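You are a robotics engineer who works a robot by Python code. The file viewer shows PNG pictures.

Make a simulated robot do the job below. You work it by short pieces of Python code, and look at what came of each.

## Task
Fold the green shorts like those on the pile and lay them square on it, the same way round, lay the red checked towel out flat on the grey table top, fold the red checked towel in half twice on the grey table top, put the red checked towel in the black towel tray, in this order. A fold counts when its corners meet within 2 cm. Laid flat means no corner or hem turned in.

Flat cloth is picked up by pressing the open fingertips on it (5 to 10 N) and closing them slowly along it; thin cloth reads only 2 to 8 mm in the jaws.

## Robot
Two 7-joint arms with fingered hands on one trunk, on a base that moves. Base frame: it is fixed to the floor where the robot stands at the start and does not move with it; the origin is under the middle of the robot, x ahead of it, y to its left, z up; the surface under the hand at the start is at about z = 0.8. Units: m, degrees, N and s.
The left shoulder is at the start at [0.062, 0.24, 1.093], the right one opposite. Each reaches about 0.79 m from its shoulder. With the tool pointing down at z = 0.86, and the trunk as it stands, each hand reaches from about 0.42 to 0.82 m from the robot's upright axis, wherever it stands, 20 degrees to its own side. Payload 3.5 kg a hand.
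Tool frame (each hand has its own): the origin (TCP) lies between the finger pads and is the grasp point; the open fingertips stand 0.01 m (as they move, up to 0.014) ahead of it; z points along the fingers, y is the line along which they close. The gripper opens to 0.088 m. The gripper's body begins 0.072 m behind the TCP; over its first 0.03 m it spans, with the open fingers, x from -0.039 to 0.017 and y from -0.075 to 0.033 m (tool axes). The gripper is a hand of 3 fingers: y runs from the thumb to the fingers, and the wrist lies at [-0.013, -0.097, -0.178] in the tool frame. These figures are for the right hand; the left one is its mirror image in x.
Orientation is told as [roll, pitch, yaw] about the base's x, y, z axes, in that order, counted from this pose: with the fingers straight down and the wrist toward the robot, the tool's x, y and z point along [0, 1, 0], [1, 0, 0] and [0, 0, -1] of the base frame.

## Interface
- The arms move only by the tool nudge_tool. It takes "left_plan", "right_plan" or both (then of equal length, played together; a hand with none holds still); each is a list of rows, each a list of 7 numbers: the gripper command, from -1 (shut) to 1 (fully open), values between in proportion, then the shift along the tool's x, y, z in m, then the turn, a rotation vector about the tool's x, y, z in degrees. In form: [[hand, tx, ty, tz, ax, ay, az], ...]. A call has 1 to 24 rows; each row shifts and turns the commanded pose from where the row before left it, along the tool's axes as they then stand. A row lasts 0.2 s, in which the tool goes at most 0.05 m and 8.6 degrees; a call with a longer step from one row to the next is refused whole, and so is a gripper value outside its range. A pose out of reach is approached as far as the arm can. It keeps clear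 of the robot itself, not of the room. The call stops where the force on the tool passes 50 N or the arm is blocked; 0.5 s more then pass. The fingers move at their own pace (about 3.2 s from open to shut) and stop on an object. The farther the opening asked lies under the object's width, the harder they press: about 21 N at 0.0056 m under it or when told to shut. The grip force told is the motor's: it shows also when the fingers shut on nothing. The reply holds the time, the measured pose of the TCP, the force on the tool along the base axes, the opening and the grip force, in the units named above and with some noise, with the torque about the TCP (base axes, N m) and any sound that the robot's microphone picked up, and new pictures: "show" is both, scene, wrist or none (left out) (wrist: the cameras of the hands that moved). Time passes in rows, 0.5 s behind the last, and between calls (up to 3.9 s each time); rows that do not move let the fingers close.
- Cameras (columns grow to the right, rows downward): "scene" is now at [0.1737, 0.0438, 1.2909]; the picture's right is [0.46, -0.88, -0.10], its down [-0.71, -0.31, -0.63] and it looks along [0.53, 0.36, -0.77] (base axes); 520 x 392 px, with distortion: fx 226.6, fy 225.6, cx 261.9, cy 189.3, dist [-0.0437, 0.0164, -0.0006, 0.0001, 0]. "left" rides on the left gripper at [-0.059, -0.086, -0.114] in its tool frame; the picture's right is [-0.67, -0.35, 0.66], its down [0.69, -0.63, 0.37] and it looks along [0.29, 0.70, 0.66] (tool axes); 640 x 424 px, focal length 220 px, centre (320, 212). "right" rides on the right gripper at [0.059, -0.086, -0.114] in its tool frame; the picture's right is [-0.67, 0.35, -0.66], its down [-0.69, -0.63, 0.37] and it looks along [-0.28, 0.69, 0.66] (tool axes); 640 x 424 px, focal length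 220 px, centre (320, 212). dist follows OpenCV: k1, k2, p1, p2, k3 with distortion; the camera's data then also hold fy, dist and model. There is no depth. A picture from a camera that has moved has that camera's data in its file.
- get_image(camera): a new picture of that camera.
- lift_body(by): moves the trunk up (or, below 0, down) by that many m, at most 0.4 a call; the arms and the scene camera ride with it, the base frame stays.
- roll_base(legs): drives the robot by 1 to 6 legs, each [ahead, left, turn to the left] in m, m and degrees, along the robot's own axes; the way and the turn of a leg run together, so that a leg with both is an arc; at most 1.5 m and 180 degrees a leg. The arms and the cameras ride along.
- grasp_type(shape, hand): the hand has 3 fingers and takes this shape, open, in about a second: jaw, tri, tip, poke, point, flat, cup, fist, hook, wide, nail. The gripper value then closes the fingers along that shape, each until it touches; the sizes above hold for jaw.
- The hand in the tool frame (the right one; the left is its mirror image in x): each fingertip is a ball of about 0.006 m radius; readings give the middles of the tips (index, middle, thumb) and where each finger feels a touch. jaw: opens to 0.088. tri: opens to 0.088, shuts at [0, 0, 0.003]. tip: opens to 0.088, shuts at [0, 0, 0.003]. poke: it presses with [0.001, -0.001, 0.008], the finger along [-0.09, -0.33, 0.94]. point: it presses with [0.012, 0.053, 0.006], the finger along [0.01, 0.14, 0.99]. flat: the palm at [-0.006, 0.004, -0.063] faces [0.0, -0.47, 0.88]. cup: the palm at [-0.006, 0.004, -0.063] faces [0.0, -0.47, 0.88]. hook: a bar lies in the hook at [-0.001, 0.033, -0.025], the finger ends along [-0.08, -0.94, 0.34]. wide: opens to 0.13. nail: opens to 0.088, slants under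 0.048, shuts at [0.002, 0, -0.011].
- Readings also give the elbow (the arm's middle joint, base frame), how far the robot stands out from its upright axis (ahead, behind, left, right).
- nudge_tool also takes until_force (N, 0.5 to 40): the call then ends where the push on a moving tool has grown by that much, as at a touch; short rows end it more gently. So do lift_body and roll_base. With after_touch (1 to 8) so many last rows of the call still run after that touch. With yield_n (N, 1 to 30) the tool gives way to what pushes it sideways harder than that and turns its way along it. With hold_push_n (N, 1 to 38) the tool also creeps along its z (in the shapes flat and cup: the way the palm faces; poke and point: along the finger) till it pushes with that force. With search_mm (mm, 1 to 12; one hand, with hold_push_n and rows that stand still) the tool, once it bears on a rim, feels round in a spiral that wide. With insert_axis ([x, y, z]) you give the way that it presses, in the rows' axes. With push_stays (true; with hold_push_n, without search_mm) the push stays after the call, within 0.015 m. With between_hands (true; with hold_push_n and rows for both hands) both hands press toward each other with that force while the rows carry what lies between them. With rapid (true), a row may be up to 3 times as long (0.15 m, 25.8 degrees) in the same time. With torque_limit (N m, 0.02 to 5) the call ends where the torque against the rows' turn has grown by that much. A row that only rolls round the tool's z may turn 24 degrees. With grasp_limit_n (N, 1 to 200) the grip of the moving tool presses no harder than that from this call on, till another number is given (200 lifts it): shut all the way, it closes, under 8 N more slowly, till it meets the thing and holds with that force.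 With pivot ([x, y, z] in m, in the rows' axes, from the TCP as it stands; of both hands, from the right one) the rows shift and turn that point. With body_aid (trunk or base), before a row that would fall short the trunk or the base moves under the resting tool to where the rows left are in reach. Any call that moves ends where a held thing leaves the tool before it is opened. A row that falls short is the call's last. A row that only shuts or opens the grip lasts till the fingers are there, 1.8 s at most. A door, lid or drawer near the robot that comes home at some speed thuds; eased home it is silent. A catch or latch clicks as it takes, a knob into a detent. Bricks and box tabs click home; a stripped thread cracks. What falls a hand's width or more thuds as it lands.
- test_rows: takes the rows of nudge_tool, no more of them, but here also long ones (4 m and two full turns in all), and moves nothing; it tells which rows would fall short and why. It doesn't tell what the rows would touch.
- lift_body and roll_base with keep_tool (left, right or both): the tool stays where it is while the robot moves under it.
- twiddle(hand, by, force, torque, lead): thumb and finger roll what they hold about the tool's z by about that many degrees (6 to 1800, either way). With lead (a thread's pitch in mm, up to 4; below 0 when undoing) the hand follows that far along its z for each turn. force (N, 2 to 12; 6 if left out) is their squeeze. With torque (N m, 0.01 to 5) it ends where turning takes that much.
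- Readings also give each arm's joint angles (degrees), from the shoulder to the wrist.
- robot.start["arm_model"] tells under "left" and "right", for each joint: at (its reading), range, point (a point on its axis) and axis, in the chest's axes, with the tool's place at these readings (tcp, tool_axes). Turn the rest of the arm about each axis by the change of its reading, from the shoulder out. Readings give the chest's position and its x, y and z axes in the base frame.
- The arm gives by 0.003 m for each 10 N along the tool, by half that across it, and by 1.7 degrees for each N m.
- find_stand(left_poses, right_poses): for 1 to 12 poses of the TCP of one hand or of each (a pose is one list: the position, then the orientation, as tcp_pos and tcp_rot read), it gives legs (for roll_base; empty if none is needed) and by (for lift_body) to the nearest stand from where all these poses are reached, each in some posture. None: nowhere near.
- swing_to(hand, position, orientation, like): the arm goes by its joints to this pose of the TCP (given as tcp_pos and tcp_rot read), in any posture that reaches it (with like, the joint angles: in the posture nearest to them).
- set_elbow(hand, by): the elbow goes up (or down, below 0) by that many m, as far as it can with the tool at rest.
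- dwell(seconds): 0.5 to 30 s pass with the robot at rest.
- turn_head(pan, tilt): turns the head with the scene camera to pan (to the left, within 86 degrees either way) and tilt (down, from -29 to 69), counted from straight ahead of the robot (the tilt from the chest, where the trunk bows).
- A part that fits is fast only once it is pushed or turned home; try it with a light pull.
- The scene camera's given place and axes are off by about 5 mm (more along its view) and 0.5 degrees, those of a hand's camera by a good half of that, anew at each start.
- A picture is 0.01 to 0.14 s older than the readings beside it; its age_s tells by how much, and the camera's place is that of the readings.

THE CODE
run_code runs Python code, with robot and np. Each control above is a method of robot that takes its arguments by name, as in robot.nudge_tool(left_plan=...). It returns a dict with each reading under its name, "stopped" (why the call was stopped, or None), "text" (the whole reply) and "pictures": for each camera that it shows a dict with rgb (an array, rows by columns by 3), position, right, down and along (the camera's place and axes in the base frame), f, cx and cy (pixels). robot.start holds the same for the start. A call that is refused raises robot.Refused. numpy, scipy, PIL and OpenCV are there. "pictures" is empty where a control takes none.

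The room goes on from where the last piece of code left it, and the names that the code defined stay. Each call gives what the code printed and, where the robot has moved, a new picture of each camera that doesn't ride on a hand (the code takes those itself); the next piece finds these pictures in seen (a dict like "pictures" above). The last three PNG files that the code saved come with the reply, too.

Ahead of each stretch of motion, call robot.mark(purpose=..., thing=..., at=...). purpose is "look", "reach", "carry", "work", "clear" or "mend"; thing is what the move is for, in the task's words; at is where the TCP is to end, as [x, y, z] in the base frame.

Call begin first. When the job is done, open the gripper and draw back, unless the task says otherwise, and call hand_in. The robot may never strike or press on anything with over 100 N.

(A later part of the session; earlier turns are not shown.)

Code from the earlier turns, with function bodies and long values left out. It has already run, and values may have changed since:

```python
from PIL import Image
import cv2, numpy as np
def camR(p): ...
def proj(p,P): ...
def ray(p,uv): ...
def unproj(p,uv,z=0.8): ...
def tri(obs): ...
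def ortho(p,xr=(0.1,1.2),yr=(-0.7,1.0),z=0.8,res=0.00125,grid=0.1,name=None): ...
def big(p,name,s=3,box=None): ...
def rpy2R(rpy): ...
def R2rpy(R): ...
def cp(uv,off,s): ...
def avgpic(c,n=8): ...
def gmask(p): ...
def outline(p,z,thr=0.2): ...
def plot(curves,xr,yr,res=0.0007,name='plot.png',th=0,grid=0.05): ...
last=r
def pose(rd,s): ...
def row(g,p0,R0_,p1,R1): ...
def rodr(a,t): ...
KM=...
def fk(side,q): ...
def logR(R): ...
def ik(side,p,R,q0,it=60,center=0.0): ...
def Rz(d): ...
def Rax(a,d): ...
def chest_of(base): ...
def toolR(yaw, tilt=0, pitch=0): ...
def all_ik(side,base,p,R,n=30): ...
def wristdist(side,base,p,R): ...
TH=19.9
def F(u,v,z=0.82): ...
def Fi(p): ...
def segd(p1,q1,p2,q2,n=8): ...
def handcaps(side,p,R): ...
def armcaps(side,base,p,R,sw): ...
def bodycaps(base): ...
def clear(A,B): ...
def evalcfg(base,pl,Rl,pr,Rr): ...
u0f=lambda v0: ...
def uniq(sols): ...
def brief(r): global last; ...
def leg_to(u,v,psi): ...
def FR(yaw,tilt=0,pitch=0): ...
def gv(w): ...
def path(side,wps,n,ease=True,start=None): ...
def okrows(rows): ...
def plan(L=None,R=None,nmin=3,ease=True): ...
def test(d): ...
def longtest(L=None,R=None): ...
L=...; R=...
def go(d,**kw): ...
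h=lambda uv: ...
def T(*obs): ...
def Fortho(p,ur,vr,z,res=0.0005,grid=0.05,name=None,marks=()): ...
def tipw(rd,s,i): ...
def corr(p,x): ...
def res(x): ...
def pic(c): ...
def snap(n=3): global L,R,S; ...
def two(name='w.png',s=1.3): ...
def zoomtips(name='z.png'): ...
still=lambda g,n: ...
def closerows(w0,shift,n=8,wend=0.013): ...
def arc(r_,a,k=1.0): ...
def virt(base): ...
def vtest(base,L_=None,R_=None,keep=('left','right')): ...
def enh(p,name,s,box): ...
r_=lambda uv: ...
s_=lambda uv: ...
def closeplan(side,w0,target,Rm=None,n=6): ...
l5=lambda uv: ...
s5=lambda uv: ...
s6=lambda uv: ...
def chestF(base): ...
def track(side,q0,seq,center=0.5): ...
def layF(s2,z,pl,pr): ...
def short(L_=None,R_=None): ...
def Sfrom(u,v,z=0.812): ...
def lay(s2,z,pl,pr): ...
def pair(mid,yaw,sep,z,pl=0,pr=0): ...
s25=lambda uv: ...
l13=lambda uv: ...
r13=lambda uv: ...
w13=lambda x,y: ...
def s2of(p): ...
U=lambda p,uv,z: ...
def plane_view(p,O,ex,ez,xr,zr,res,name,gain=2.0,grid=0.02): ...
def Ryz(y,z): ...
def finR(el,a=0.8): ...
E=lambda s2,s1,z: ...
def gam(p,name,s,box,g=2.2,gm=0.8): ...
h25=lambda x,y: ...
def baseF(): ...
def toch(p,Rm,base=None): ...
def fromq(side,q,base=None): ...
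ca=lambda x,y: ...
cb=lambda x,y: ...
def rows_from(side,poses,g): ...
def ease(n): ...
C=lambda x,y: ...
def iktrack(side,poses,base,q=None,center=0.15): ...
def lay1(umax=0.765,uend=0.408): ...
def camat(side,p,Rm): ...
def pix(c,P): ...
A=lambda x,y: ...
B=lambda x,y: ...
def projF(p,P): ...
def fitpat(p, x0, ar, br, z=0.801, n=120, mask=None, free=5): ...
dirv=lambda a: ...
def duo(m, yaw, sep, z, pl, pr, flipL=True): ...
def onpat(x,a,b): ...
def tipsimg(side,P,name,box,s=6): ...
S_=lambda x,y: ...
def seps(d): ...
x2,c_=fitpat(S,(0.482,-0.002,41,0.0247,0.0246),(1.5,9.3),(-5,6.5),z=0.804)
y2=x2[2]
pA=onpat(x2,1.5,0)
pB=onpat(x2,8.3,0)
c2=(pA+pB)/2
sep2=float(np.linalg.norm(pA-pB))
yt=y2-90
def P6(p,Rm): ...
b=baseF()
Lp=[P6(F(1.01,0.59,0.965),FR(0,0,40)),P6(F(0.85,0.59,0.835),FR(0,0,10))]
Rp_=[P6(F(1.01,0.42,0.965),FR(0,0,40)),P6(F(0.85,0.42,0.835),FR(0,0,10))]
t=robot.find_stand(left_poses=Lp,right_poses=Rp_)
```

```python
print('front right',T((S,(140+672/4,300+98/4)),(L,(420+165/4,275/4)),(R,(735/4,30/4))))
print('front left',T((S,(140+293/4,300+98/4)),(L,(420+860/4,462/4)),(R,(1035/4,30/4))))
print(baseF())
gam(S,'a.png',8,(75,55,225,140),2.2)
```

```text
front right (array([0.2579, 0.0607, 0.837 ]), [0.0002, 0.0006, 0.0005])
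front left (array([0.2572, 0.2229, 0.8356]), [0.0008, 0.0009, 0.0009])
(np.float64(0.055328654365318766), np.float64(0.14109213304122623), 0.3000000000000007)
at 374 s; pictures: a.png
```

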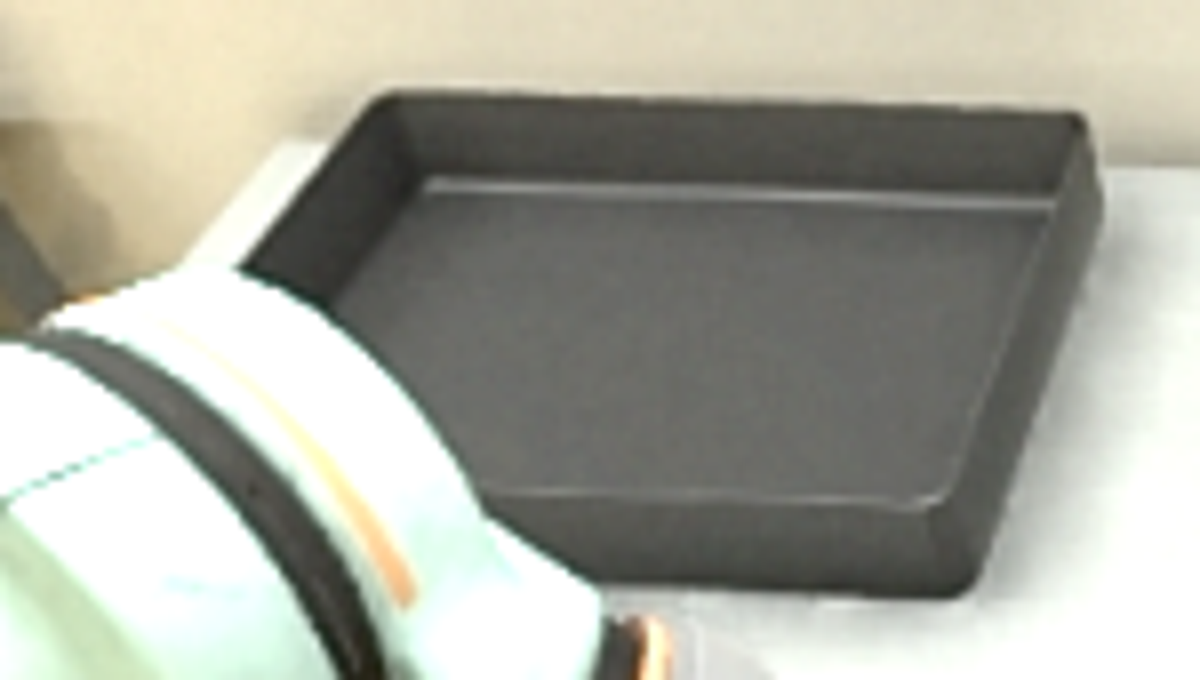

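```python
pA=onpat(x2,1.1,0); pB=onpat(x2,8.5,0); c2=(pA+pB)/2; sep2=float(np.linalg.norm(pA-pB)); print(pA,pB,sep2)
def duo2(m,yaw,sep,z,pit,tl=0):
    n=dirv(yaw+90)*sep/2; m=np.array(m)
    return (F(*(m+n),z),FR(yaw,-tl,pit)),(F(*(m-n),z),FR(yaw,tl,pit))
g=gv(0.04); yl2=-8; end=np.array((0.50,0.16)); st2=end+0.21*dirv(yl2)
for tl in (0,6):
    W=[duo2(c2,yt,sep2,0.865,0,tl),duo2(c2,yt,sep2,0.812,0,tl),duo2(c2,yt,sep2,0.93,10,tl),duo2(st2,yl2,sep2,0.98,30,tl),duo2(end,yl2,sep2,0.83,38,tl)]
    for midR in ((F(0.52,-0.10,0.90),FR(20,0,0)),(F(0.52,-0.12,0.90),FR(20,0,25)),(F(0.55,-0.12,0.90),FR(30,15,30))):
        midL=(F(0.56,0.21,0.90),FR(-65,0,0))
        print(tl,short([midL]+[w[0] for w in W],[midR]+[w[1] for w in W]))
for q in ([67,40,-46,72,117,-83,29],last['right_joint angles']):
    for o in iktrack('right',[w[1] for w in W],baseF(),q=q): print('  ',o)
```

```text
[0.5016 0.0113] [0.6394 0.1316] 0.1828439403423961
0 ['right hand : row 2, 3, 4, 5, 6 (row 2: joint 5, 7 at its end (1 is at the shoulder); short by 0.117 m and 68.0 degrees']
0 ['right hand : row 2, 3, 4, 5, 6 (row 2: joint 5, 7 at its end (1 is at the shoulder); short by 0.133 m and 71.0 degrees']
0 ['right hand : row 2, 3, 4, 5 (row 2: joint 7 at its end (1 is at the shoulder); short by 0.032 m and 19.0 degrees']
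6 ['right hand : row 2, 3, 4, 5, 6 (row 2: joint 5, 7 at its end (1 is at the shoulder); short by 0.117 m and 68.0 degrees']
6 ['right hand : row 2, 3, 4, 5, 6 (row 2: joint 5, 7 at its end (1 is at the shoulder); short by 0.133 m and 70.0 degrees']
6 ['right hand : row 2, 3, 4, 5 (row 2: joint 7 at its end (1 is at the shoulder); short by 0.03 m and 18.0 degrees']
   (array([ 136.,   35., -132.,  127.,   96.,  -76.,  171.]), np.float64(0.0864), np.float64(0.328))
   (array([ 115.,   41., -118.,  124.,   92.,  -96.,  171.]), np.float64(0.1202), np.float64(0.339))
   (array([ 164.,   12., -146.,  128.,  107.,  -49.,  171.]), np.float64(0.0429), np.float64(0.32))
   (array([ 117.,   53., -108.,  109.,   52.,  -79.,  140.]), np.float64(0.0003), np.float64(0.41))
   (array([  54.,   38.,  -82.,  133.,   22., -138.,  148.]), np.float64(0.0003), np.float64(0.293))
   (array([ 138.,   34., -133.,  127.,   96.,  -73.,  171.]), np.float64(0.0846), np.float64(0.328))
   (array([ 115.,   41., -118.,  124.,   92.,  -96.,  171.]), np.float64(0.1202), np.float64(0.339))
   (array([ 164.,   12., -146.,  128.,  107.,  -49.,  171.]), np.float64(0.0429), np.float64(0.32))
   (array([ 117.,   53., -108.,  109.,   52.,  -79.,  140.]), np.float64(0.0003), np.float64(0.41))
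   (array([  54.,   38.,  -82.,  133.,   22., -138.,  148.]), np.float64(0.0003), np.float64(0.293))
at 374 s; pictures: scene
```

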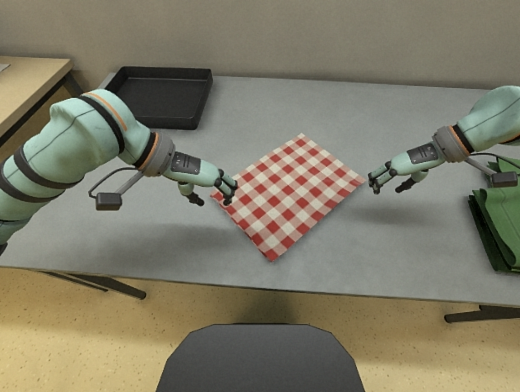

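```python
rng=np.random.default_rng(1)
def sols(side,p,Rm,base=None,n=60):
    lim=KM[side]['lim']; out=[]
    for i in range(n):
        q0_=lim[:,0]+rng.random(7)*(lim[:,1]-lim[:,0]); q0_[:4]=np.array([70,45,-45,95])+rng.normal(0,30,4)
        q,e=ik(side,*toch(p,Rm,base),q0_,center=0.3)
        if e<1e-3:
            pts=fk(side,q)[2]; cp_,cr=chest_of(base or baseF()); el=cr@pts[3]+cp_
            if all(np.abs(q-o[0]).max()>35 for o in out): out.append((q.round(0),round(float(np.minimum(q-lim[:,0],lim[:,1]-q).min())),el.round(2)))
    return sorted(out,key=lambda o:-o[1])
print(KM['right']['lim'].T); print(KM['right']['A'].round(2)); print(KM['right']['P'].round(3))
W=[duo2(c2,yt,sep2,0.865,0,0),duo2(end,yl2,sep2,0.83,38,0)]
for w in W:
    for o in sols('right',*w[1])[:6]: print(o)
    print()
for o in sols('right',F(0.96,0.42,0.96),FR(0,0,45),base=(0.12,0.5,0))[:6]: print(o)
```

```text
[[ -66.  -23. -147.    2. -164. -164. -172.]
 [ 170.  147.  147.  144.  164.  164.  172.]]
[[-0.   -0.96  0.29]
 [ 0.81 -0.17 -0.56]
 [ 0.55 -0.11  0.83]
 [-0.83 -0.1   0.54]
 [-0.25  0.94 -0.21]
 [-0.16  0.28 -0.95]
 [ 0.75  0.   -0.66]]
[[ 0.037 -0.175  0.   ]
 [ 0.049 -0.232  0.035]
 [ 0.099 -0.242  0.11 ]
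 [ 0.214 -0.236  0.288]
 [ 0.205 -0.14   0.292]
 [ 0.156  0.043  0.252]
 [ 0.197  0.043  0.216]]
(array([ 116.,   45., -109.,  123., -141.,  107.,  -62.]), 21, array([ 0.43, -0.16,  1.2 ]))
(array([  91.,   47.,  -81.,  124.,  119., -145., -159.]), 13, array([ 0.43, -0.21,  1.09]))
(array([ 32., -21., -12., 121.,  54., 156., 148.]), 2, array([0.24, 0.03, 0.83]))
(array([  83.,   45.,  -73.,  124.,  163.,  163., -115.]), 1, array([ 0.43, -0.21,  1.06]))

(array([ -5.,  -8., -38., 129., -42., -63.,  53.]), 15, array([ 0.07, -0.04,  0.8 ]))
(array([  19.,   17.,  -52.,  130.,   96.,  102., -154.]), 14, array([ 0.19, -0.16,  0.8 ]))
(array([  36.,   28.,  -66.,  130.,    1., -126.,  117.]), 14, array([ 0.28, -0.19,  0.84]))
(array([ 117.,   10., -133.,  129.,   92., -143., -133.]), 14, array([0.44, 0.  , 1.15]))
(array([ 140.,  -16., -145.,  128., -158.,  102.,  -16.]), 2, array([0.34, 0.13, 1.19]))

(array([ 85.,  18., -47.,  38.,  -3., -38.,  85.]), 36, array([0.51, 0.28, 1.03]))
(array([ 99.,  23., -97.,  38.,  19., -38., 116.]), 36, array([0.52, 0.28, 1.09]))
(array([ 79.,   8., -11.,  37., -21., -32.,  60.]), 31, array([0.5 , 0.31, 1.  ]))
(array([  80.,   10.,  -18.,   37.,  145.,   34., -132.]), 19, array([0.5, 0.3, 1. ]))
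(array([ 82.,  -7.,  36.,  38., -40., -21.,  25.]), 16, array([0.48, 0.36, 1.  ]))
(array([ 108.,  -10.,  128.,   38., -142.,    9.,   32.]), 13, array([0.49, 0.4 , 1.08]))
at 374 s; pictures: none, as the robot has not moved
```

```python
print(robot.start['right_joint angles'],robot.start['left_joint angles'],robot.start['right_tcp_pos'],robot.start['right_tcp_rot'])
for base in ((0.07,0.30,-30),(0.07,0.40,-40),(0.06,0.22,-25)):
    yl2=base[2]; end=np.array(base[:2])+0.47*dirv(yl2); st2=end+0.21*dirv(yl2)
    W=[duo2(c2,yt,sep2,0.865,0,0),duo2(c2,yt,sep2,0.812,0,0),duo2(c2,yt,sep2,0.93,10,0),duo2(st2,yl2,sep2,0.98,30,0),duo2(end,yl2,sep2,0.83,38,0)]
    print(base,end.round(3),vtest(base,[w[0] for w in W],[w[1] for w in W],keep=()))
    for o in sols('right',*W[0][1],base=base,n=40)[:4]: print('   ',o)
    for o in iktrack('right',[w[1] for w in W],base,q=[70,35,-70,110,30,-100,110]): print('  R',o)
    for o in iktrack('left',[w[0] for w in W],base,q=[70,35,-50,100,50,-90,70]): print('  L',o)
```

```text
[143.8, 37.4, -74.0, 114.5, -118.0, 113.8, -108.5] [-25.4, 88.4, 73.6, 131.4, 128.2, -104.9, 69.1] [0.3378, 0.0603, 1.1312] [-0.1, 0.0, 0.0]
(0.07, 0.3, -30) [0.477 0.065] ['right hand would fall short: row 2, 3, 4, 5, 6 (row 2: joint 5, 7 at its end (1 is at the shoulder); short by 0.118 m and 51.0 degrees']
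    (array([ 125.,   32., -117.,  106., -132.,   76.,  -75.]), 30, array([ 0.28, -0.09,  1.23]))
    (array([ 118.,   35., -109.,  106.,   90.,  -85.,  148.]), 24, array([ 0.28, -0.11,  1.2 ]))
    (array([  88.,   35.,  -74.,  107.,   88., -122.,  148.]), 24, array([ 0.26, -0.15,  1.06]))
    (array([ 45., -12., -17., 105.,  94., 142., 160.]), 11, array([0.21, 0.06, 0.85]))
  R (array([  71.,   27.,  -54.,  106.,   85., -144.,  146.]), np.float64(0.0003), np.float64(0.415))
  R (array([  66.,   26.,  -58.,  103.,   72., -133.,  139.]), np.float64(0.0002), np.float64(0.423))
  R (array([  94.,   36.,  -73.,  112.,   95., -136.,  159.]), np.float64(0.0003), np.float64(0.395))
  R (array([ 85.,  46., -64.,  97.,  44., -84., 101.]), np.float64(0.0), np.float64(0.452))
  R (array([  49.,   43.,  -73.,  131.,   10., -115.,  125.]), np.float64(0.0001), np.float64(0.304))
  L (array([ 62.,  49., -43., 104.,  73., -89.,  66.]), np.float64(0.0), np.float64(0.421))
  L (array([ 57.,  47., -45., 102.,  65., -82.,  63.]), np.float64(0.0), np.float64(0.43))
  L (array([ 63.,  54., -39., 113.,  71., -87.,  70.]), np.float64(0.0), np.float64(0.39))
  L (array([ 72.,  37., -43.,  96.,  38., -90.,  87.]), np.float64(0.0), np.float64(0.454))
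  L (array([  36.,   37.,  -60.,  130.,   -1., -104.,  107.]), np.float64(0.0), np.float64(0.306))
(0.07, 0.4, -40) [0.43  0.098] ['right hand would fall short: row 2, 3, 4, 5, 6 (row 2: joint 5, 7 at its end (1 is at the shoulder); short by 0.118 m and 41.0 degrees']
    (array([  90.,   34.,  -75.,   93.,   78., -101.,  121.]), 51, array([ 0.18, -0.07,  1.07]))
    (array([ 110.,   35., -101.,   93., -141.,   80., -101.]), 23, array([ 0.2 , -0.06,  1.16]))
    (array([  53.,  -14.,   -7.,   91.,   18., -122.,   68.]), 9, array([0.2 , 0.13, 0.88]))
    (array([  69.,   21.,  -44.,   92.,  158.,  124., -157.]), 6, array([ 0.18, -0.03,  0.95]))
  R (array([  75.,   27.,  -54.,   92.,   70., -117.,  115.]), np.float64(0.0001), np.float64(0.465))
  R (array([  71.,   25.,  -58.,   89.,   62., -109.,  112.]), np.float64(0.0), np.float64(0.473))
  R (array([  80.,   29.,  -55.,  100.,   71., -125.,  122.]), np.float64(0.0001), np.float64(0.44))
  R (array([ 78.,  42., -54.,  97.,  42., -87.,  95.]), np.float64(0.0), np.float64(0.452))
  R (array([  43.,   41.,  -66.,  131.,    5., -110.,  117.]), np.float64(0.0001), np.float64(0.304))
  L (array([ 63.,  47., -42.,  98.,  71., -92.,  72.]), np.float64(0.0), np.float64(0.445))
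  L (array([ 59.,  45., -44.,  95.,  63., -84.,  69.]), np.float64(0.0), np.float64(0.454))
  L (array([ 65.,  52., -39., 107.,  67., -91.,  76.]), np.float64(0.0), np.float64(0.414))
  L (array([ 72.,  37., -44.,  96.,  38., -90.,  87.]), np.float64(0.0), np.float64(0.454))
  L (array([  37.,   37.,  -60.,  130.,   -0., -104.,  107.]), np.float64(0.0), np.float64(0.306))
(0.06, 0.22, -25) [0.486 0.021] ['right hand would fall short: row 2, 3, 4, 5, 6 (row 2: joint 5, 7 at its end (1 is at the shoulder); short by 0.14 m and 59.0 degrees']
    (array([ 118.,   28., -105.,  106., -140.,   95.,  -78.]), 24, array([ 0.32, -0.14,  1.19]))
    (array([ 115.,   29., -102.,  106.,   98.,  -99.,  160.]), 12, array([ 0.32, -0.15,  1.18]))
    (array([  78.,   24.,  -62.,  106.,  150.,  153., -141.]), 11, array([ 0.29, -0.17,  0.99]))
    (array([  42.,  -21.,  -20.,  104.,   15., -143.,   94.]), 2, array([0.21, 0.04, 0.85]))
  R (array([  47.,  -11.,  -27.,  104.,   43., -162.,  121.]), np.float64(0.0002), np.float64(0.416))
  R (array([  42.,   -6.,  -32.,  101.,   34., -145.,  114.]), np.float64(0.0001), np.float64(0.425))
  R (array([  48.,  -20.,  -24.,  108.,   16., -153.,  100.]), np.float64(0.0002), np.float64(0.401))
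  R (array([ 64.,  26., -29.,  96.,  31., -92.,  73.]), np.float64(0.0), np.float64(0.452))
  R (array([ 25.,  29., -49., 130.,  -9., -93.,  90.]), np.float64(0.0), np.float64(0.304))
  L (array([ 59.,  55., -42., 108.,  77., -83.,  58.]), np.float64(0.0), np.float64(0.407))
  L (array([ 54.,  52., -44., 105.,  69., -77.,  55.]), np.float64(0.0), np.float64(0.416))
  L (array([ 59.,  61., -37., 116.,  74., -80.,  61.]), np.float64(0.0), np.float64(0.377))
  L (array([ 72.,  37., -43.,  96.,  38., -90.,  87.]), np.float64(0.0), np.float64(0.454))
  L (array([  36.,   37.,  -60.,  130.,   -1., -104.,  107.]), np.float64(0.0), np.float64(0.306))
at 374 s; pictures: scene
```

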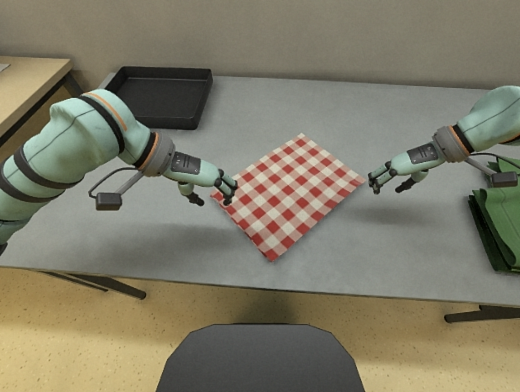

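```python
base=(0.08,0.40,-41); m=virt(base)
HL,HR=duo2(c2,yt,sep2,0.875,0,0); HLp,HRp=m(*HL),m(*HR); print(Fi(HLp[0]).round(3),Fi(HRp[0]).round(3))
q0=np.array(last['right_joint angles']); q1,e=ik('right',*toch(*HR,base),[85,32,-68,93,72,-105,118],center=0.3); print(q1.round(0),e)
for s in np.linspace(0,1,9):
    p,Rm=fromq('right',q0+s*(q1-q0)); A=Rz(-TH)@Rm; print(round(s,2),Fi(p).round(3),'y',A[:,1].round(2),'z',A[:,2].round(2))
# rows by way of a pose in which the wrist is straight
res=[]
for ymid in (60,45,30,15):
    for pit in (0,15,30):
        for tl in (-20,0,20):
            d=plan(R=[(0.55,F(0.58,-0.06,0.905),FR(ymid,tl,pit),g),(1,*HRp,g)])
            t=robot.test_rows(**d) if len(d['right_plan'])<=24 else None
            if t and 'every row is in reach' in t['text']: res.append((ymid,pit,tl,len(d['right_plan'])))
print(res)
```

```text
[0.653 0.309 0.875] [0.629 0.127 0.875]
[  87.   33.  -69.   95.   78. -107.  120.] 0.00010211587793786586
0.0 [ 0.494 -0.118  0.902] y [ 0.03  1.   -0.  ] z [ 0.01 -0.   -1.  ]
0.12 [ 0.56  -0.052  0.924] y [0.17 0.97 0.18] z [ 0.18  0.14 -0.97]
0.25 [0.617 0.007 0.949] y [0.32 0.88 0.36] z [ 0.32  0.25 -0.91]
0.38 [0.663 0.051 0.969] y [0.48 0.72 0.5 ] z [ 0.42  0.31 -0.85]
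0.5 [0.695 0.08  0.974] y [0.65 0.51 0.56] z [ 0.48  0.3  -0.83]
0.62 [0.71  0.097 0.962] y [0.8  0.29 0.53] z [ 0.47  0.25 -0.85]
0.75 [0.703 0.108 0.935] y [0.91 0.09 0.4 ] z [ 0.38  0.17 -0.91]
0.88 [0.674 0.117 0.902] y [ 0.98 -0.06  0.21] z [ 0.22  0.09 -0.97]
1.0 [0.629 0.127 0.875] y [ 0.99 -0.13 -0.  ] z [-0.  0. -1.]
[(60, 15, -20, 23), (60, 15, 0, 23), (60, 30, -20, 23), (60, 30, 0, 24), (45, 15, 0, 18), (45, 15, 20, 20), (45, 30, -20, 19), (45, 30, 0, 20), (45, 30, 20, 22), (30, 15, 0, 17), (30, 15, 20, 17), (30, 30, -20, 20), (30, 30, 0, 18), (30, 30, 20, 18), (15, 15, 20, 20), (15, 30, 0, 22), (15, 30, 20, 21)]
at 374 s; pictures: scene
```

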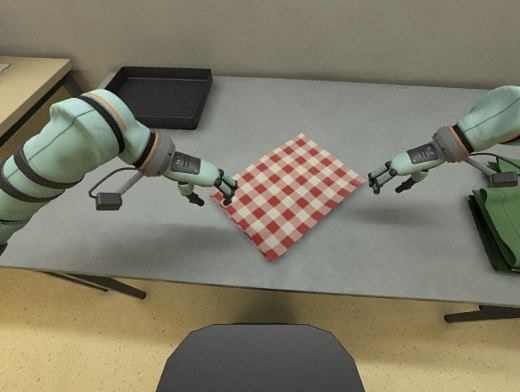

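```python
yl2=-38; end=np.array((0.485,0.095)); st2=end+0.205*dirv(yl2)
W=[duo2(c2,yt,sep2,0.812,0,0),duo2(c2,yt,sep2,0.93,10,0),duo2(st2,yl2,sep2,0.98,30,0),duo2(end,yl2,sep2,0.83,38,0)]
def append_long(rows,pose0,poses):
    p,Rm=pose0; out=list(rows)
    for p1,R1 in poses: out.append(row(0,p,Rm,p1,R1)); p,Rm=np.array(p1),R1
    return out
for ymid,pit in ((35,22),(38,25),(30,18)):
    d=plan(L=[(1,*HLp,g)],R=[(0.55,F(0.585,-0.05,0.905),FR(ymid,0,pit),g),(1,*HRp,g)])
    dd={'left_plan':append_long(d['left_plan'],HLp,[m(*w[0]) for w in W]),'right_plan':append_long(d['right_plan'],HRp,[m(*w[1]) for w in W])}
    print(ymid,pit,len(d['left_plan'])); test(dd)
```

```text
35 22 16
20 rows: ['every row is in reach']
38 25 17
21 rows: ['every row is in reach']
30 18 17
21 rows: ['every row is in reach']
at 374 s; pictures: scene
```

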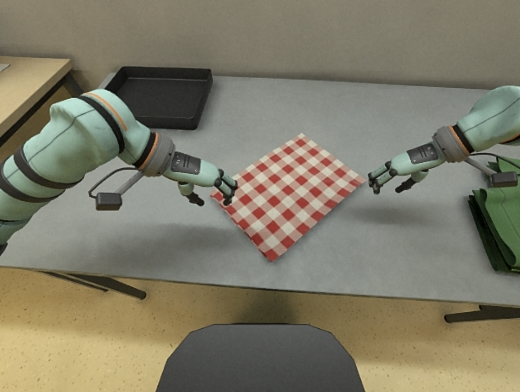

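```python
d=plan(L=[(1,*HLp,g)],R=[(0.55,F(0.585,-0.05,0.905),FR(35,0,22),g),(1,*HRp,g)])
robot.mark(purpose='reach',thing='second fold line of the red checked towel',at=list(map(float,HR[0])))
r=go(d)
ok=np.linalg.norm(pose(last,'right')[0]-HRp[0])<0.01 and not r['stopped']
if ok:
    r=robot.roll_base(legs=[leg_to(*base)]); brief(r)
snap(4); two('w.png'); big(S,'s.png',3,(130,60,430,300))
```

```text
L F [0.6518 0.3079 0.8747] rot [0.0, 0.0, 12.0] f [-0.7, 2.1, -1.6] w 0.0398 gf 0.0 q [59.9, 46.6, -36.6, 103.3, 71.7, -98.8, 74.7]
R F [0.6289 0.1278 0.8747] rot [-0.1, 0.1, 12.4] f [0.1, -0.1, -1.2] w 0.0392 gf 0.0 q [128.3, 28.8, -122.9, 96.0, 88.9, -58.9, 127.4]
base F [0.0553 0.1411] 0.3 chest [0.0414, 0.1673, 1.0955] head [-0.1, 44.0] t 378.1 stopped None
  >> left joints allow a turn about the tool's z of: [140.0, -60.0]
  >> right joints allow a turn about the tool's z of: [60.0, -50.0]
L F [0.6353 0.1278 0.8747] rot [0.0, 0.0, -29.8] f [0.7, 2.8, 0.5] w 0.0398 gf 0.1 q [60.0, 46.5, -36.6, 103.2, 71.6, -98.8, 74.7]
R F [0.4984 0.0088 0.8744] rot [-0.1, 0.1, -29.4] f [-0.9, -0.3, -2.2] w 0.0392 gf 0.0 q [128.2, 28.9, -122.9, 96.0, 88.9, -58.9, 127.3]
base F [0.0816 0.4011] -41.4 chest [-0.0235, 0.3911, 1.0955] head [-0.1, 44.0] t 380.6 stopped None
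at 381 s; pictures: scene, w.png, s.png
```

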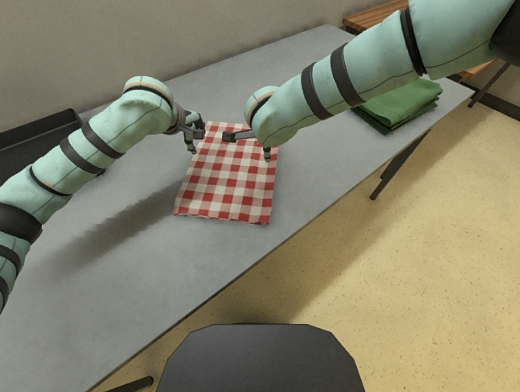

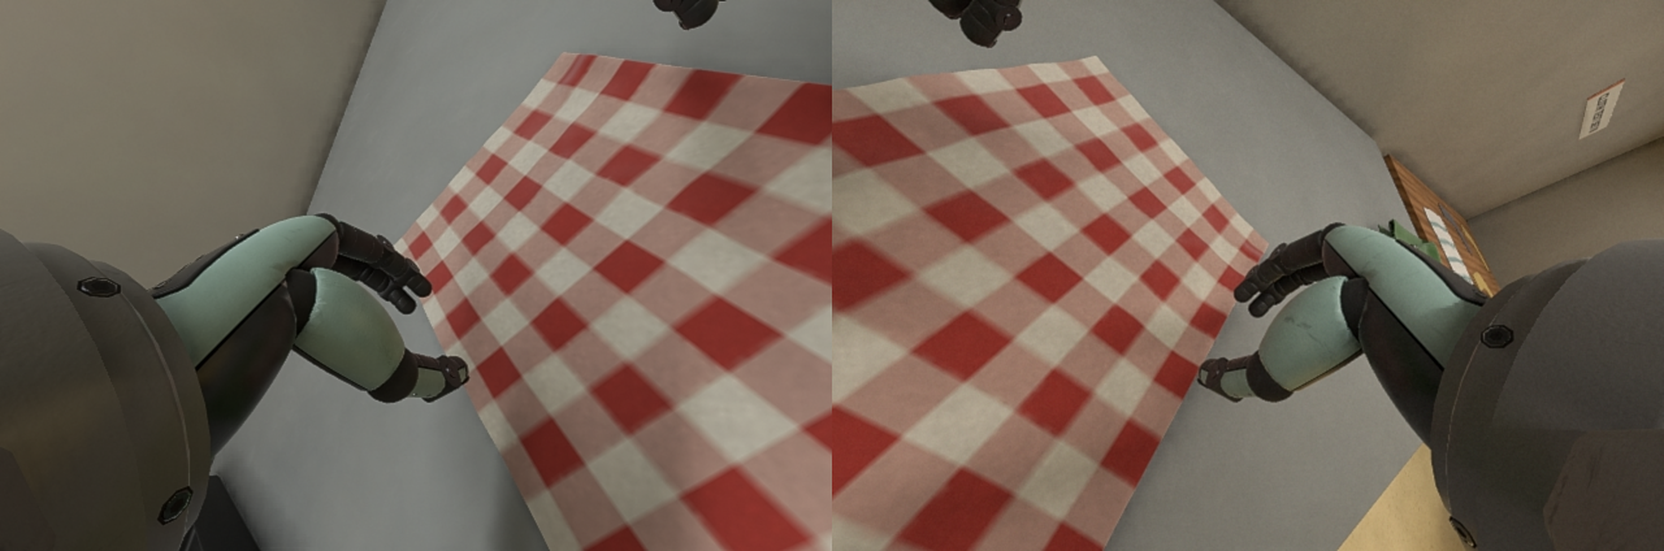

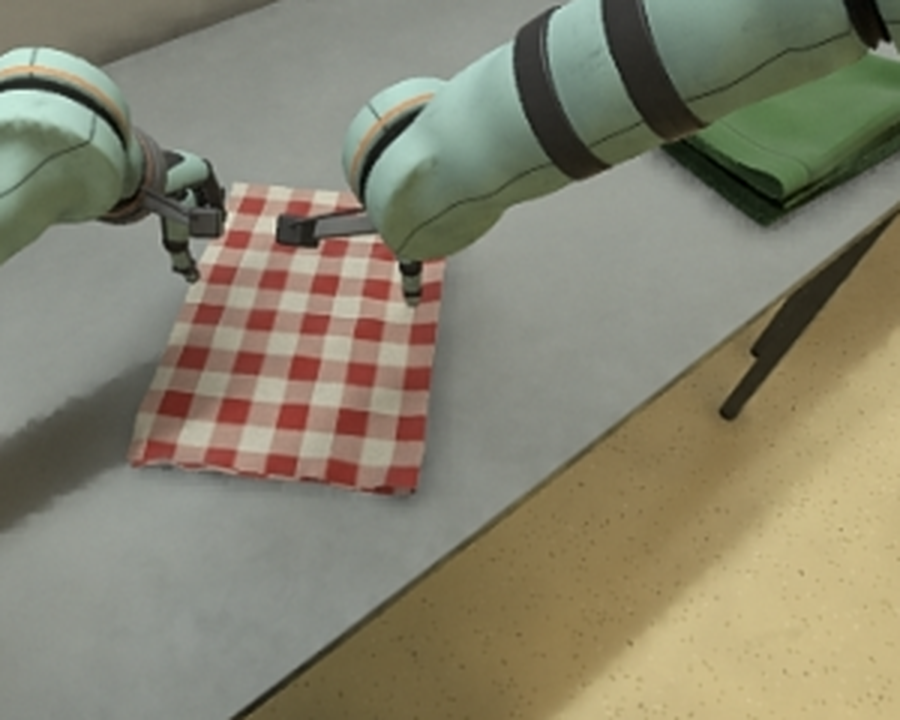

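```python
for z in (0.801,0.804,0.807,0.811):
    xl,cl=fitpat(L,x2,(6,9.3),(-2.5,3),z=z); xr,cr_=fitpat(R,x2,(0.6,3.2),(-2.5,3),z=z)
    print(z,'L',xl.round(4),round(cl,3),onpat(xl,8.5,0).round(4),'R',xr.round(4),round(cr_,3),onpat(xr,1.1,0).round(4))
for z in (0.802,0.804,0.807):
    xl,cl=fitpat(L,x2,(3,7),(0,5),z=z); xr,cr_=fitpat(R,x2,(3,7),(0,5),z=z); print(z,onpat(xl,5,2.5).round(4),onpat(xr,5,2.5).round(4))
xs,cs=fitpat(S,x2,(0.6,9.3),(-6,1),z=0.804); print('S',xs.round(4),cs,onpat(xs,8.5,0).round(4),onpat(xs,1.1,0).round(4))
im=np.hstack([Fortho(L,(0.56,0.72),(0.05,0.21),0.804,res=0.00025,grid=0.02,marks=[pB]),Fortho(R,(0.43,0.59),(-0.06,0.10),0.806,res=0.00025,grid=0.02,marks=[pA])]); Image.fromarray(im).save('o.png')
```

```text
0.801 L [ 0.4843 -0.0082 41.4498  0.0248  0.0252] 0.955 [0.6425 0.1315] R [ 0.4819 -0.0094 41.3286  0.0253  0.0251] 0.954 [0.5029 0.009 ]
0.804 L [ 0.4834 -0.0068 41.4143  0.0247  0.0248] 0.955 [0.6409 0.1321] R [ 0.4821 -0.0074 41.311   0.0249  0.0247] 0.954 [0.5026 0.0107]
0.807 L [ 0.485  -0.0033 41.3378  0.0242  0.0244] 0.955 [0.6392 0.1324] R [ 0.4821 -0.0055 41.3217  0.0245  0.0243] 0.954 [0.5024 0.0123]
0.811 L [ 0.4861  0.0001 41.3526  0.0236  0.0238] 0.955 [0.637  0.1329] R [ 0.4822 -0.0029 41.3208  0.024   0.0238] 0.954 [0.502  0.0145]
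0.802 [0.6172 0.0268] [0.6162 0.0279]
0.804 [0.6163 0.0282] [0.6148 0.0288]
0.807 [0.6151 0.0303] [0.6128 0.0302]
S [ 0.4824 -0.0072 41.6627  0.0248  0.0245] 0.9489445288963574 [0.6401 0.1331] [0.5028 0.0109]
at 381 s; pictures: o.png
```

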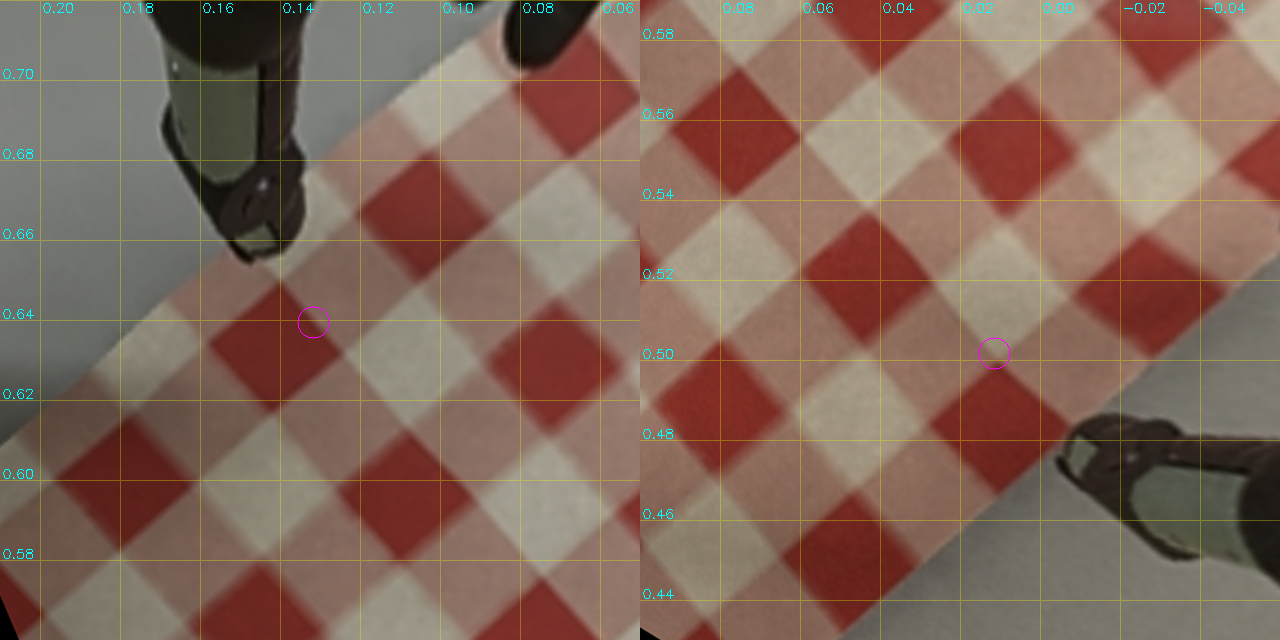

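```python
pB=np.array([0.6398,0.1318]); pA=np.array([0.5026,0.0112]); yt=-48.65; g=gv(0.0395)
d=plan(L=[(0.6,F(*pB,0.834),FR(yt),g),(1,F(*pB,0.8165),FR(yt),g)],R=[(0.6,F(*pA,0.834),FR(yt),g),(1,F(*pA,0.8165),FR(yt),g)],nmin=4)
r=go(d)
r=robot.nudge_tool(left_plan=still(g,4),right_plan=still(g,4),hold_push_n=7); brief(r)
snap(3)
Image.fromarray(np.hstack([tipsimg('left',L,None,(270,180,390,330)),tipsimg('right',R,None,(250,180,370,330))])).save('t.png')
for s,P,ar in (('left',L,(6,9.3)),('right',R,(0.8,3.2))):
    xx,cc=fitpat(P,xs,ar,(-2.2,2.5),z=0.8045); p,Rm=pose(last,s); dB=dirv(xx[2]-90)
    print(s,xx.round(4),round(cc,3),[round(float((Fi(p+Rm@np.array(t_))[:2]-xx[:2])@dB),4) for t_ in last[s+'_fingertips']],[round(float((p+Rm@np.array(t_))[2]),4) for t_ in last[s+'_fingertips']])
```

```text
L F [0.6398 0.1324 0.8165] rot [-0.2, 0.2, -28.9] f [1.9, 4.4, -0.4] w 0.0398 gf 0.0 q [54.3, 44.6, -38.5, 100.3, 62.7, -90.6, 71.2]
R F [0.5035 0.0121 0.8166] rot [-0.3, 0.1, -28.8] f [-0.8, -0.9, -1.3] w 0.0392 gf 0.1 q [121.1, 24.3, -124.0, 91.8, 81.5, -57.8, 131.9]
base F [0.0815 0.4008] -41.4 chest [-0.0232, 0.3919, 1.0955] head [-0.1, 44.0] t 381.8 stopped None
  >> left joints allow a turn about the tool's z of: [130.0, -70.0]
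  >> right joints allow a turn about the tool's z of: [70.0, -140.0]
L F [0.6398 0.1331 0.811 ] rot [-0.1, -0.2, -28.8] f [2.9, 4.8, 9.0] w 0.0392 gf 0.0 q [53.8, 44.1, -38.8, 99.5, 61.3, -89.2, 70.5]
R F [0.5027 0.0123 0.8111] rot [-0.2, -0.2, -28.8] f [0.6, -0.2, 7.6] w 0.0394 gf 0.0 q [120.0, 23.8, -124.2, 91.0, 80.4, -57.7, 132.4]
base F [0.0815 0.4009] -41.4 chest [-0.0259, 0.3929, 1.0959] head [-0.1, 44.0] t 383.1 stopped None
  >> left_mean force: [2.94, 4.3, 3.1]
  >> right_mean force: [0.37, -0.03, 3.14]
  >> left joints allow a turn about the tool's z of: [130.0, -80.0]
  >> right joints allow a turn about the tool's z of: [70.0, -140.0]
left [ 0.4864  0.0004 40.5201  0.0237  0.0244] 0.83 [0.0252, 0.0233, -0.0275] [0.8084, 0.8082, 0.808]
right [ 0.4826 -0.006  41.1655  0.0244  0.0243] 0.897 [0.0264, 0.0246, -0.0259] [0.8064, 0.8077, 0.8092]
at 383 s; pictures: scene, t.png
```

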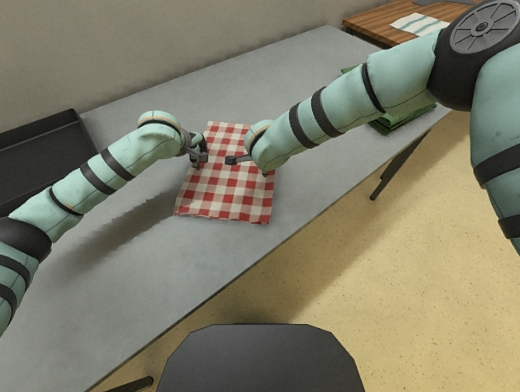

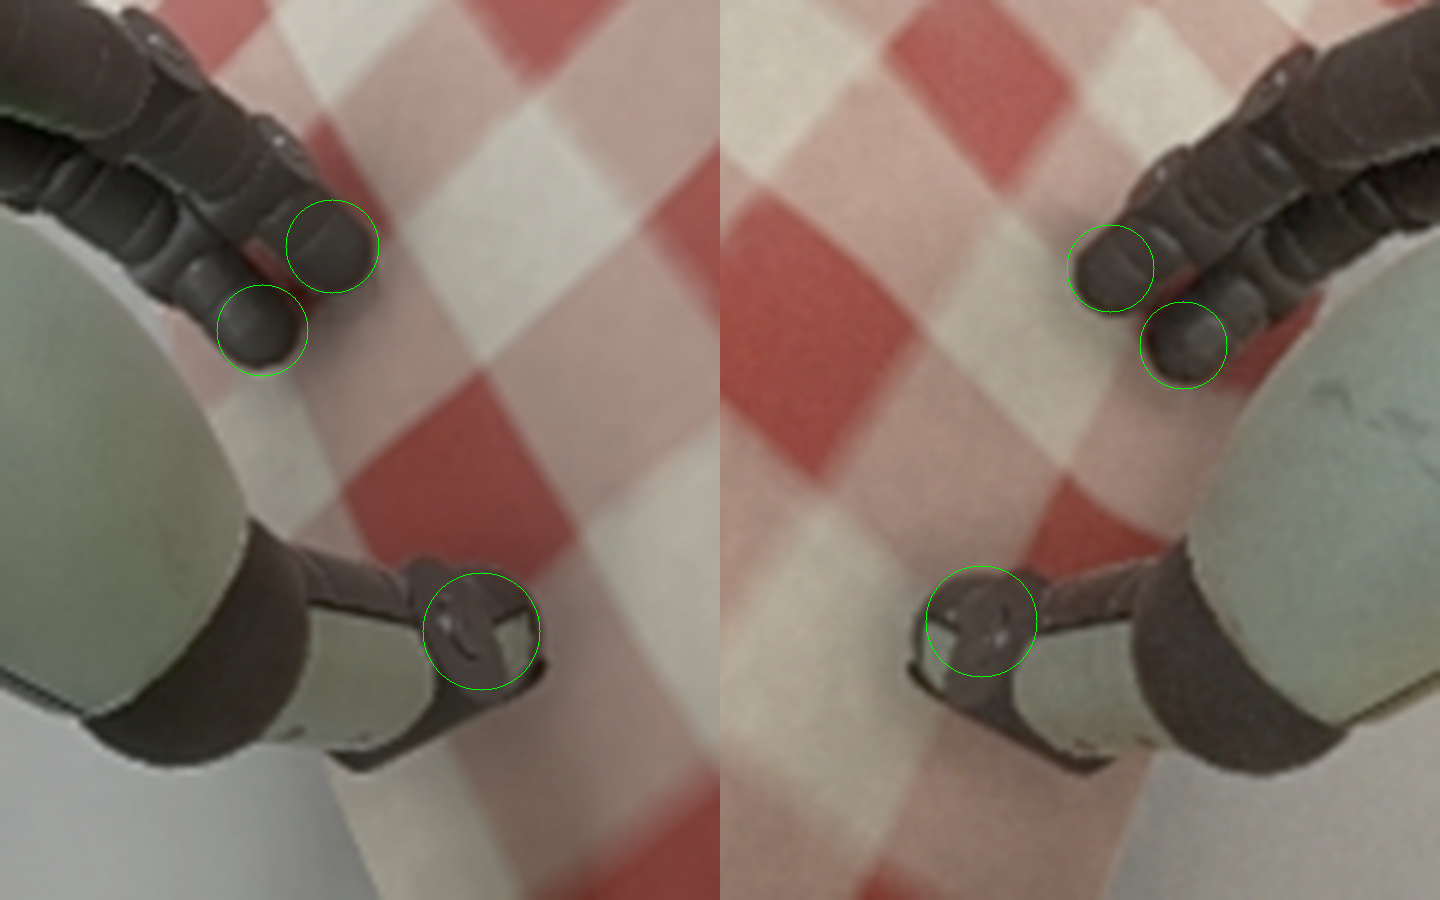

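```python
robot.mark(purpose='work',thing='red checked towel (second fold)',at=list(map(float,duo2(end,yl2,sep2,0.83,38,0)[1][0])))
S0=S; cr0=closerows(0.0395,0,n=7)
r=robot.nudge_tool(left_plan=cr0,right_plan=cr0,hold_push_n=7); brief(r)
print(last['left_fingertips'],last['right_fingertips'])
snap(3); two('w.png'); big(S,'s.png',7,(160,105,300,235)); 
Image.fromarray(np.hstack([np.array(Image.fromarray(L['rgb']).crop((280,190,440,380)).resize((800,950),Image.LANCZOS)),np.array(Image.fromarray(R['rgb']).crop((200,190,360,380)).resize((800,950),Image.LANCZOS))])).save('t.png')
```

```text
L F [0.6392 0.1326 0.8118] rot [-0.3, -0.1, -28.9] f [1.0, 3.1, 6.5] w 0.0 gf 21.4 q [53.8, 44.2, -38.6, 99.6, 61.6, -89.4, 70.6]
R F [0.5032 0.012  0.8123] rot [-0.1, -0.1, -28.8] f [0.3, 1.2, 7.0] w 0.0 gf 20.9 q [120.1, 24.0, -124.0, 91.1, 80.7, -57.7, 132.1]
base F [0.0815 0.4009] -41.4 chest [-0.0254, 0.3926, 1.0957] head [-0.1, 44.0] t 388.2 stopped None
  >> left_mean force: [1.26, 2.42, 7.07]
  >> right_mean force: [0.45, 0.21, 7.08]
  >> left joints allow a turn about the tool's z of: [130.0, -80.0]
  >> right joints allow a turn about the tool's z of: [70.0, -140.0]
[[-0.0043, 0.0037, 0.0041], [0.0093, 0.0043, 0.0034], [0.0008, -0.0072, 0.0035]] [[0.0051, 0.0035, 0.0046], [-0.0111, 0.002, 0.0032], [0.0015, -0.0091, 0.0028]]
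at 388 s; pictures: scene, w.png, s.png, t.png
```

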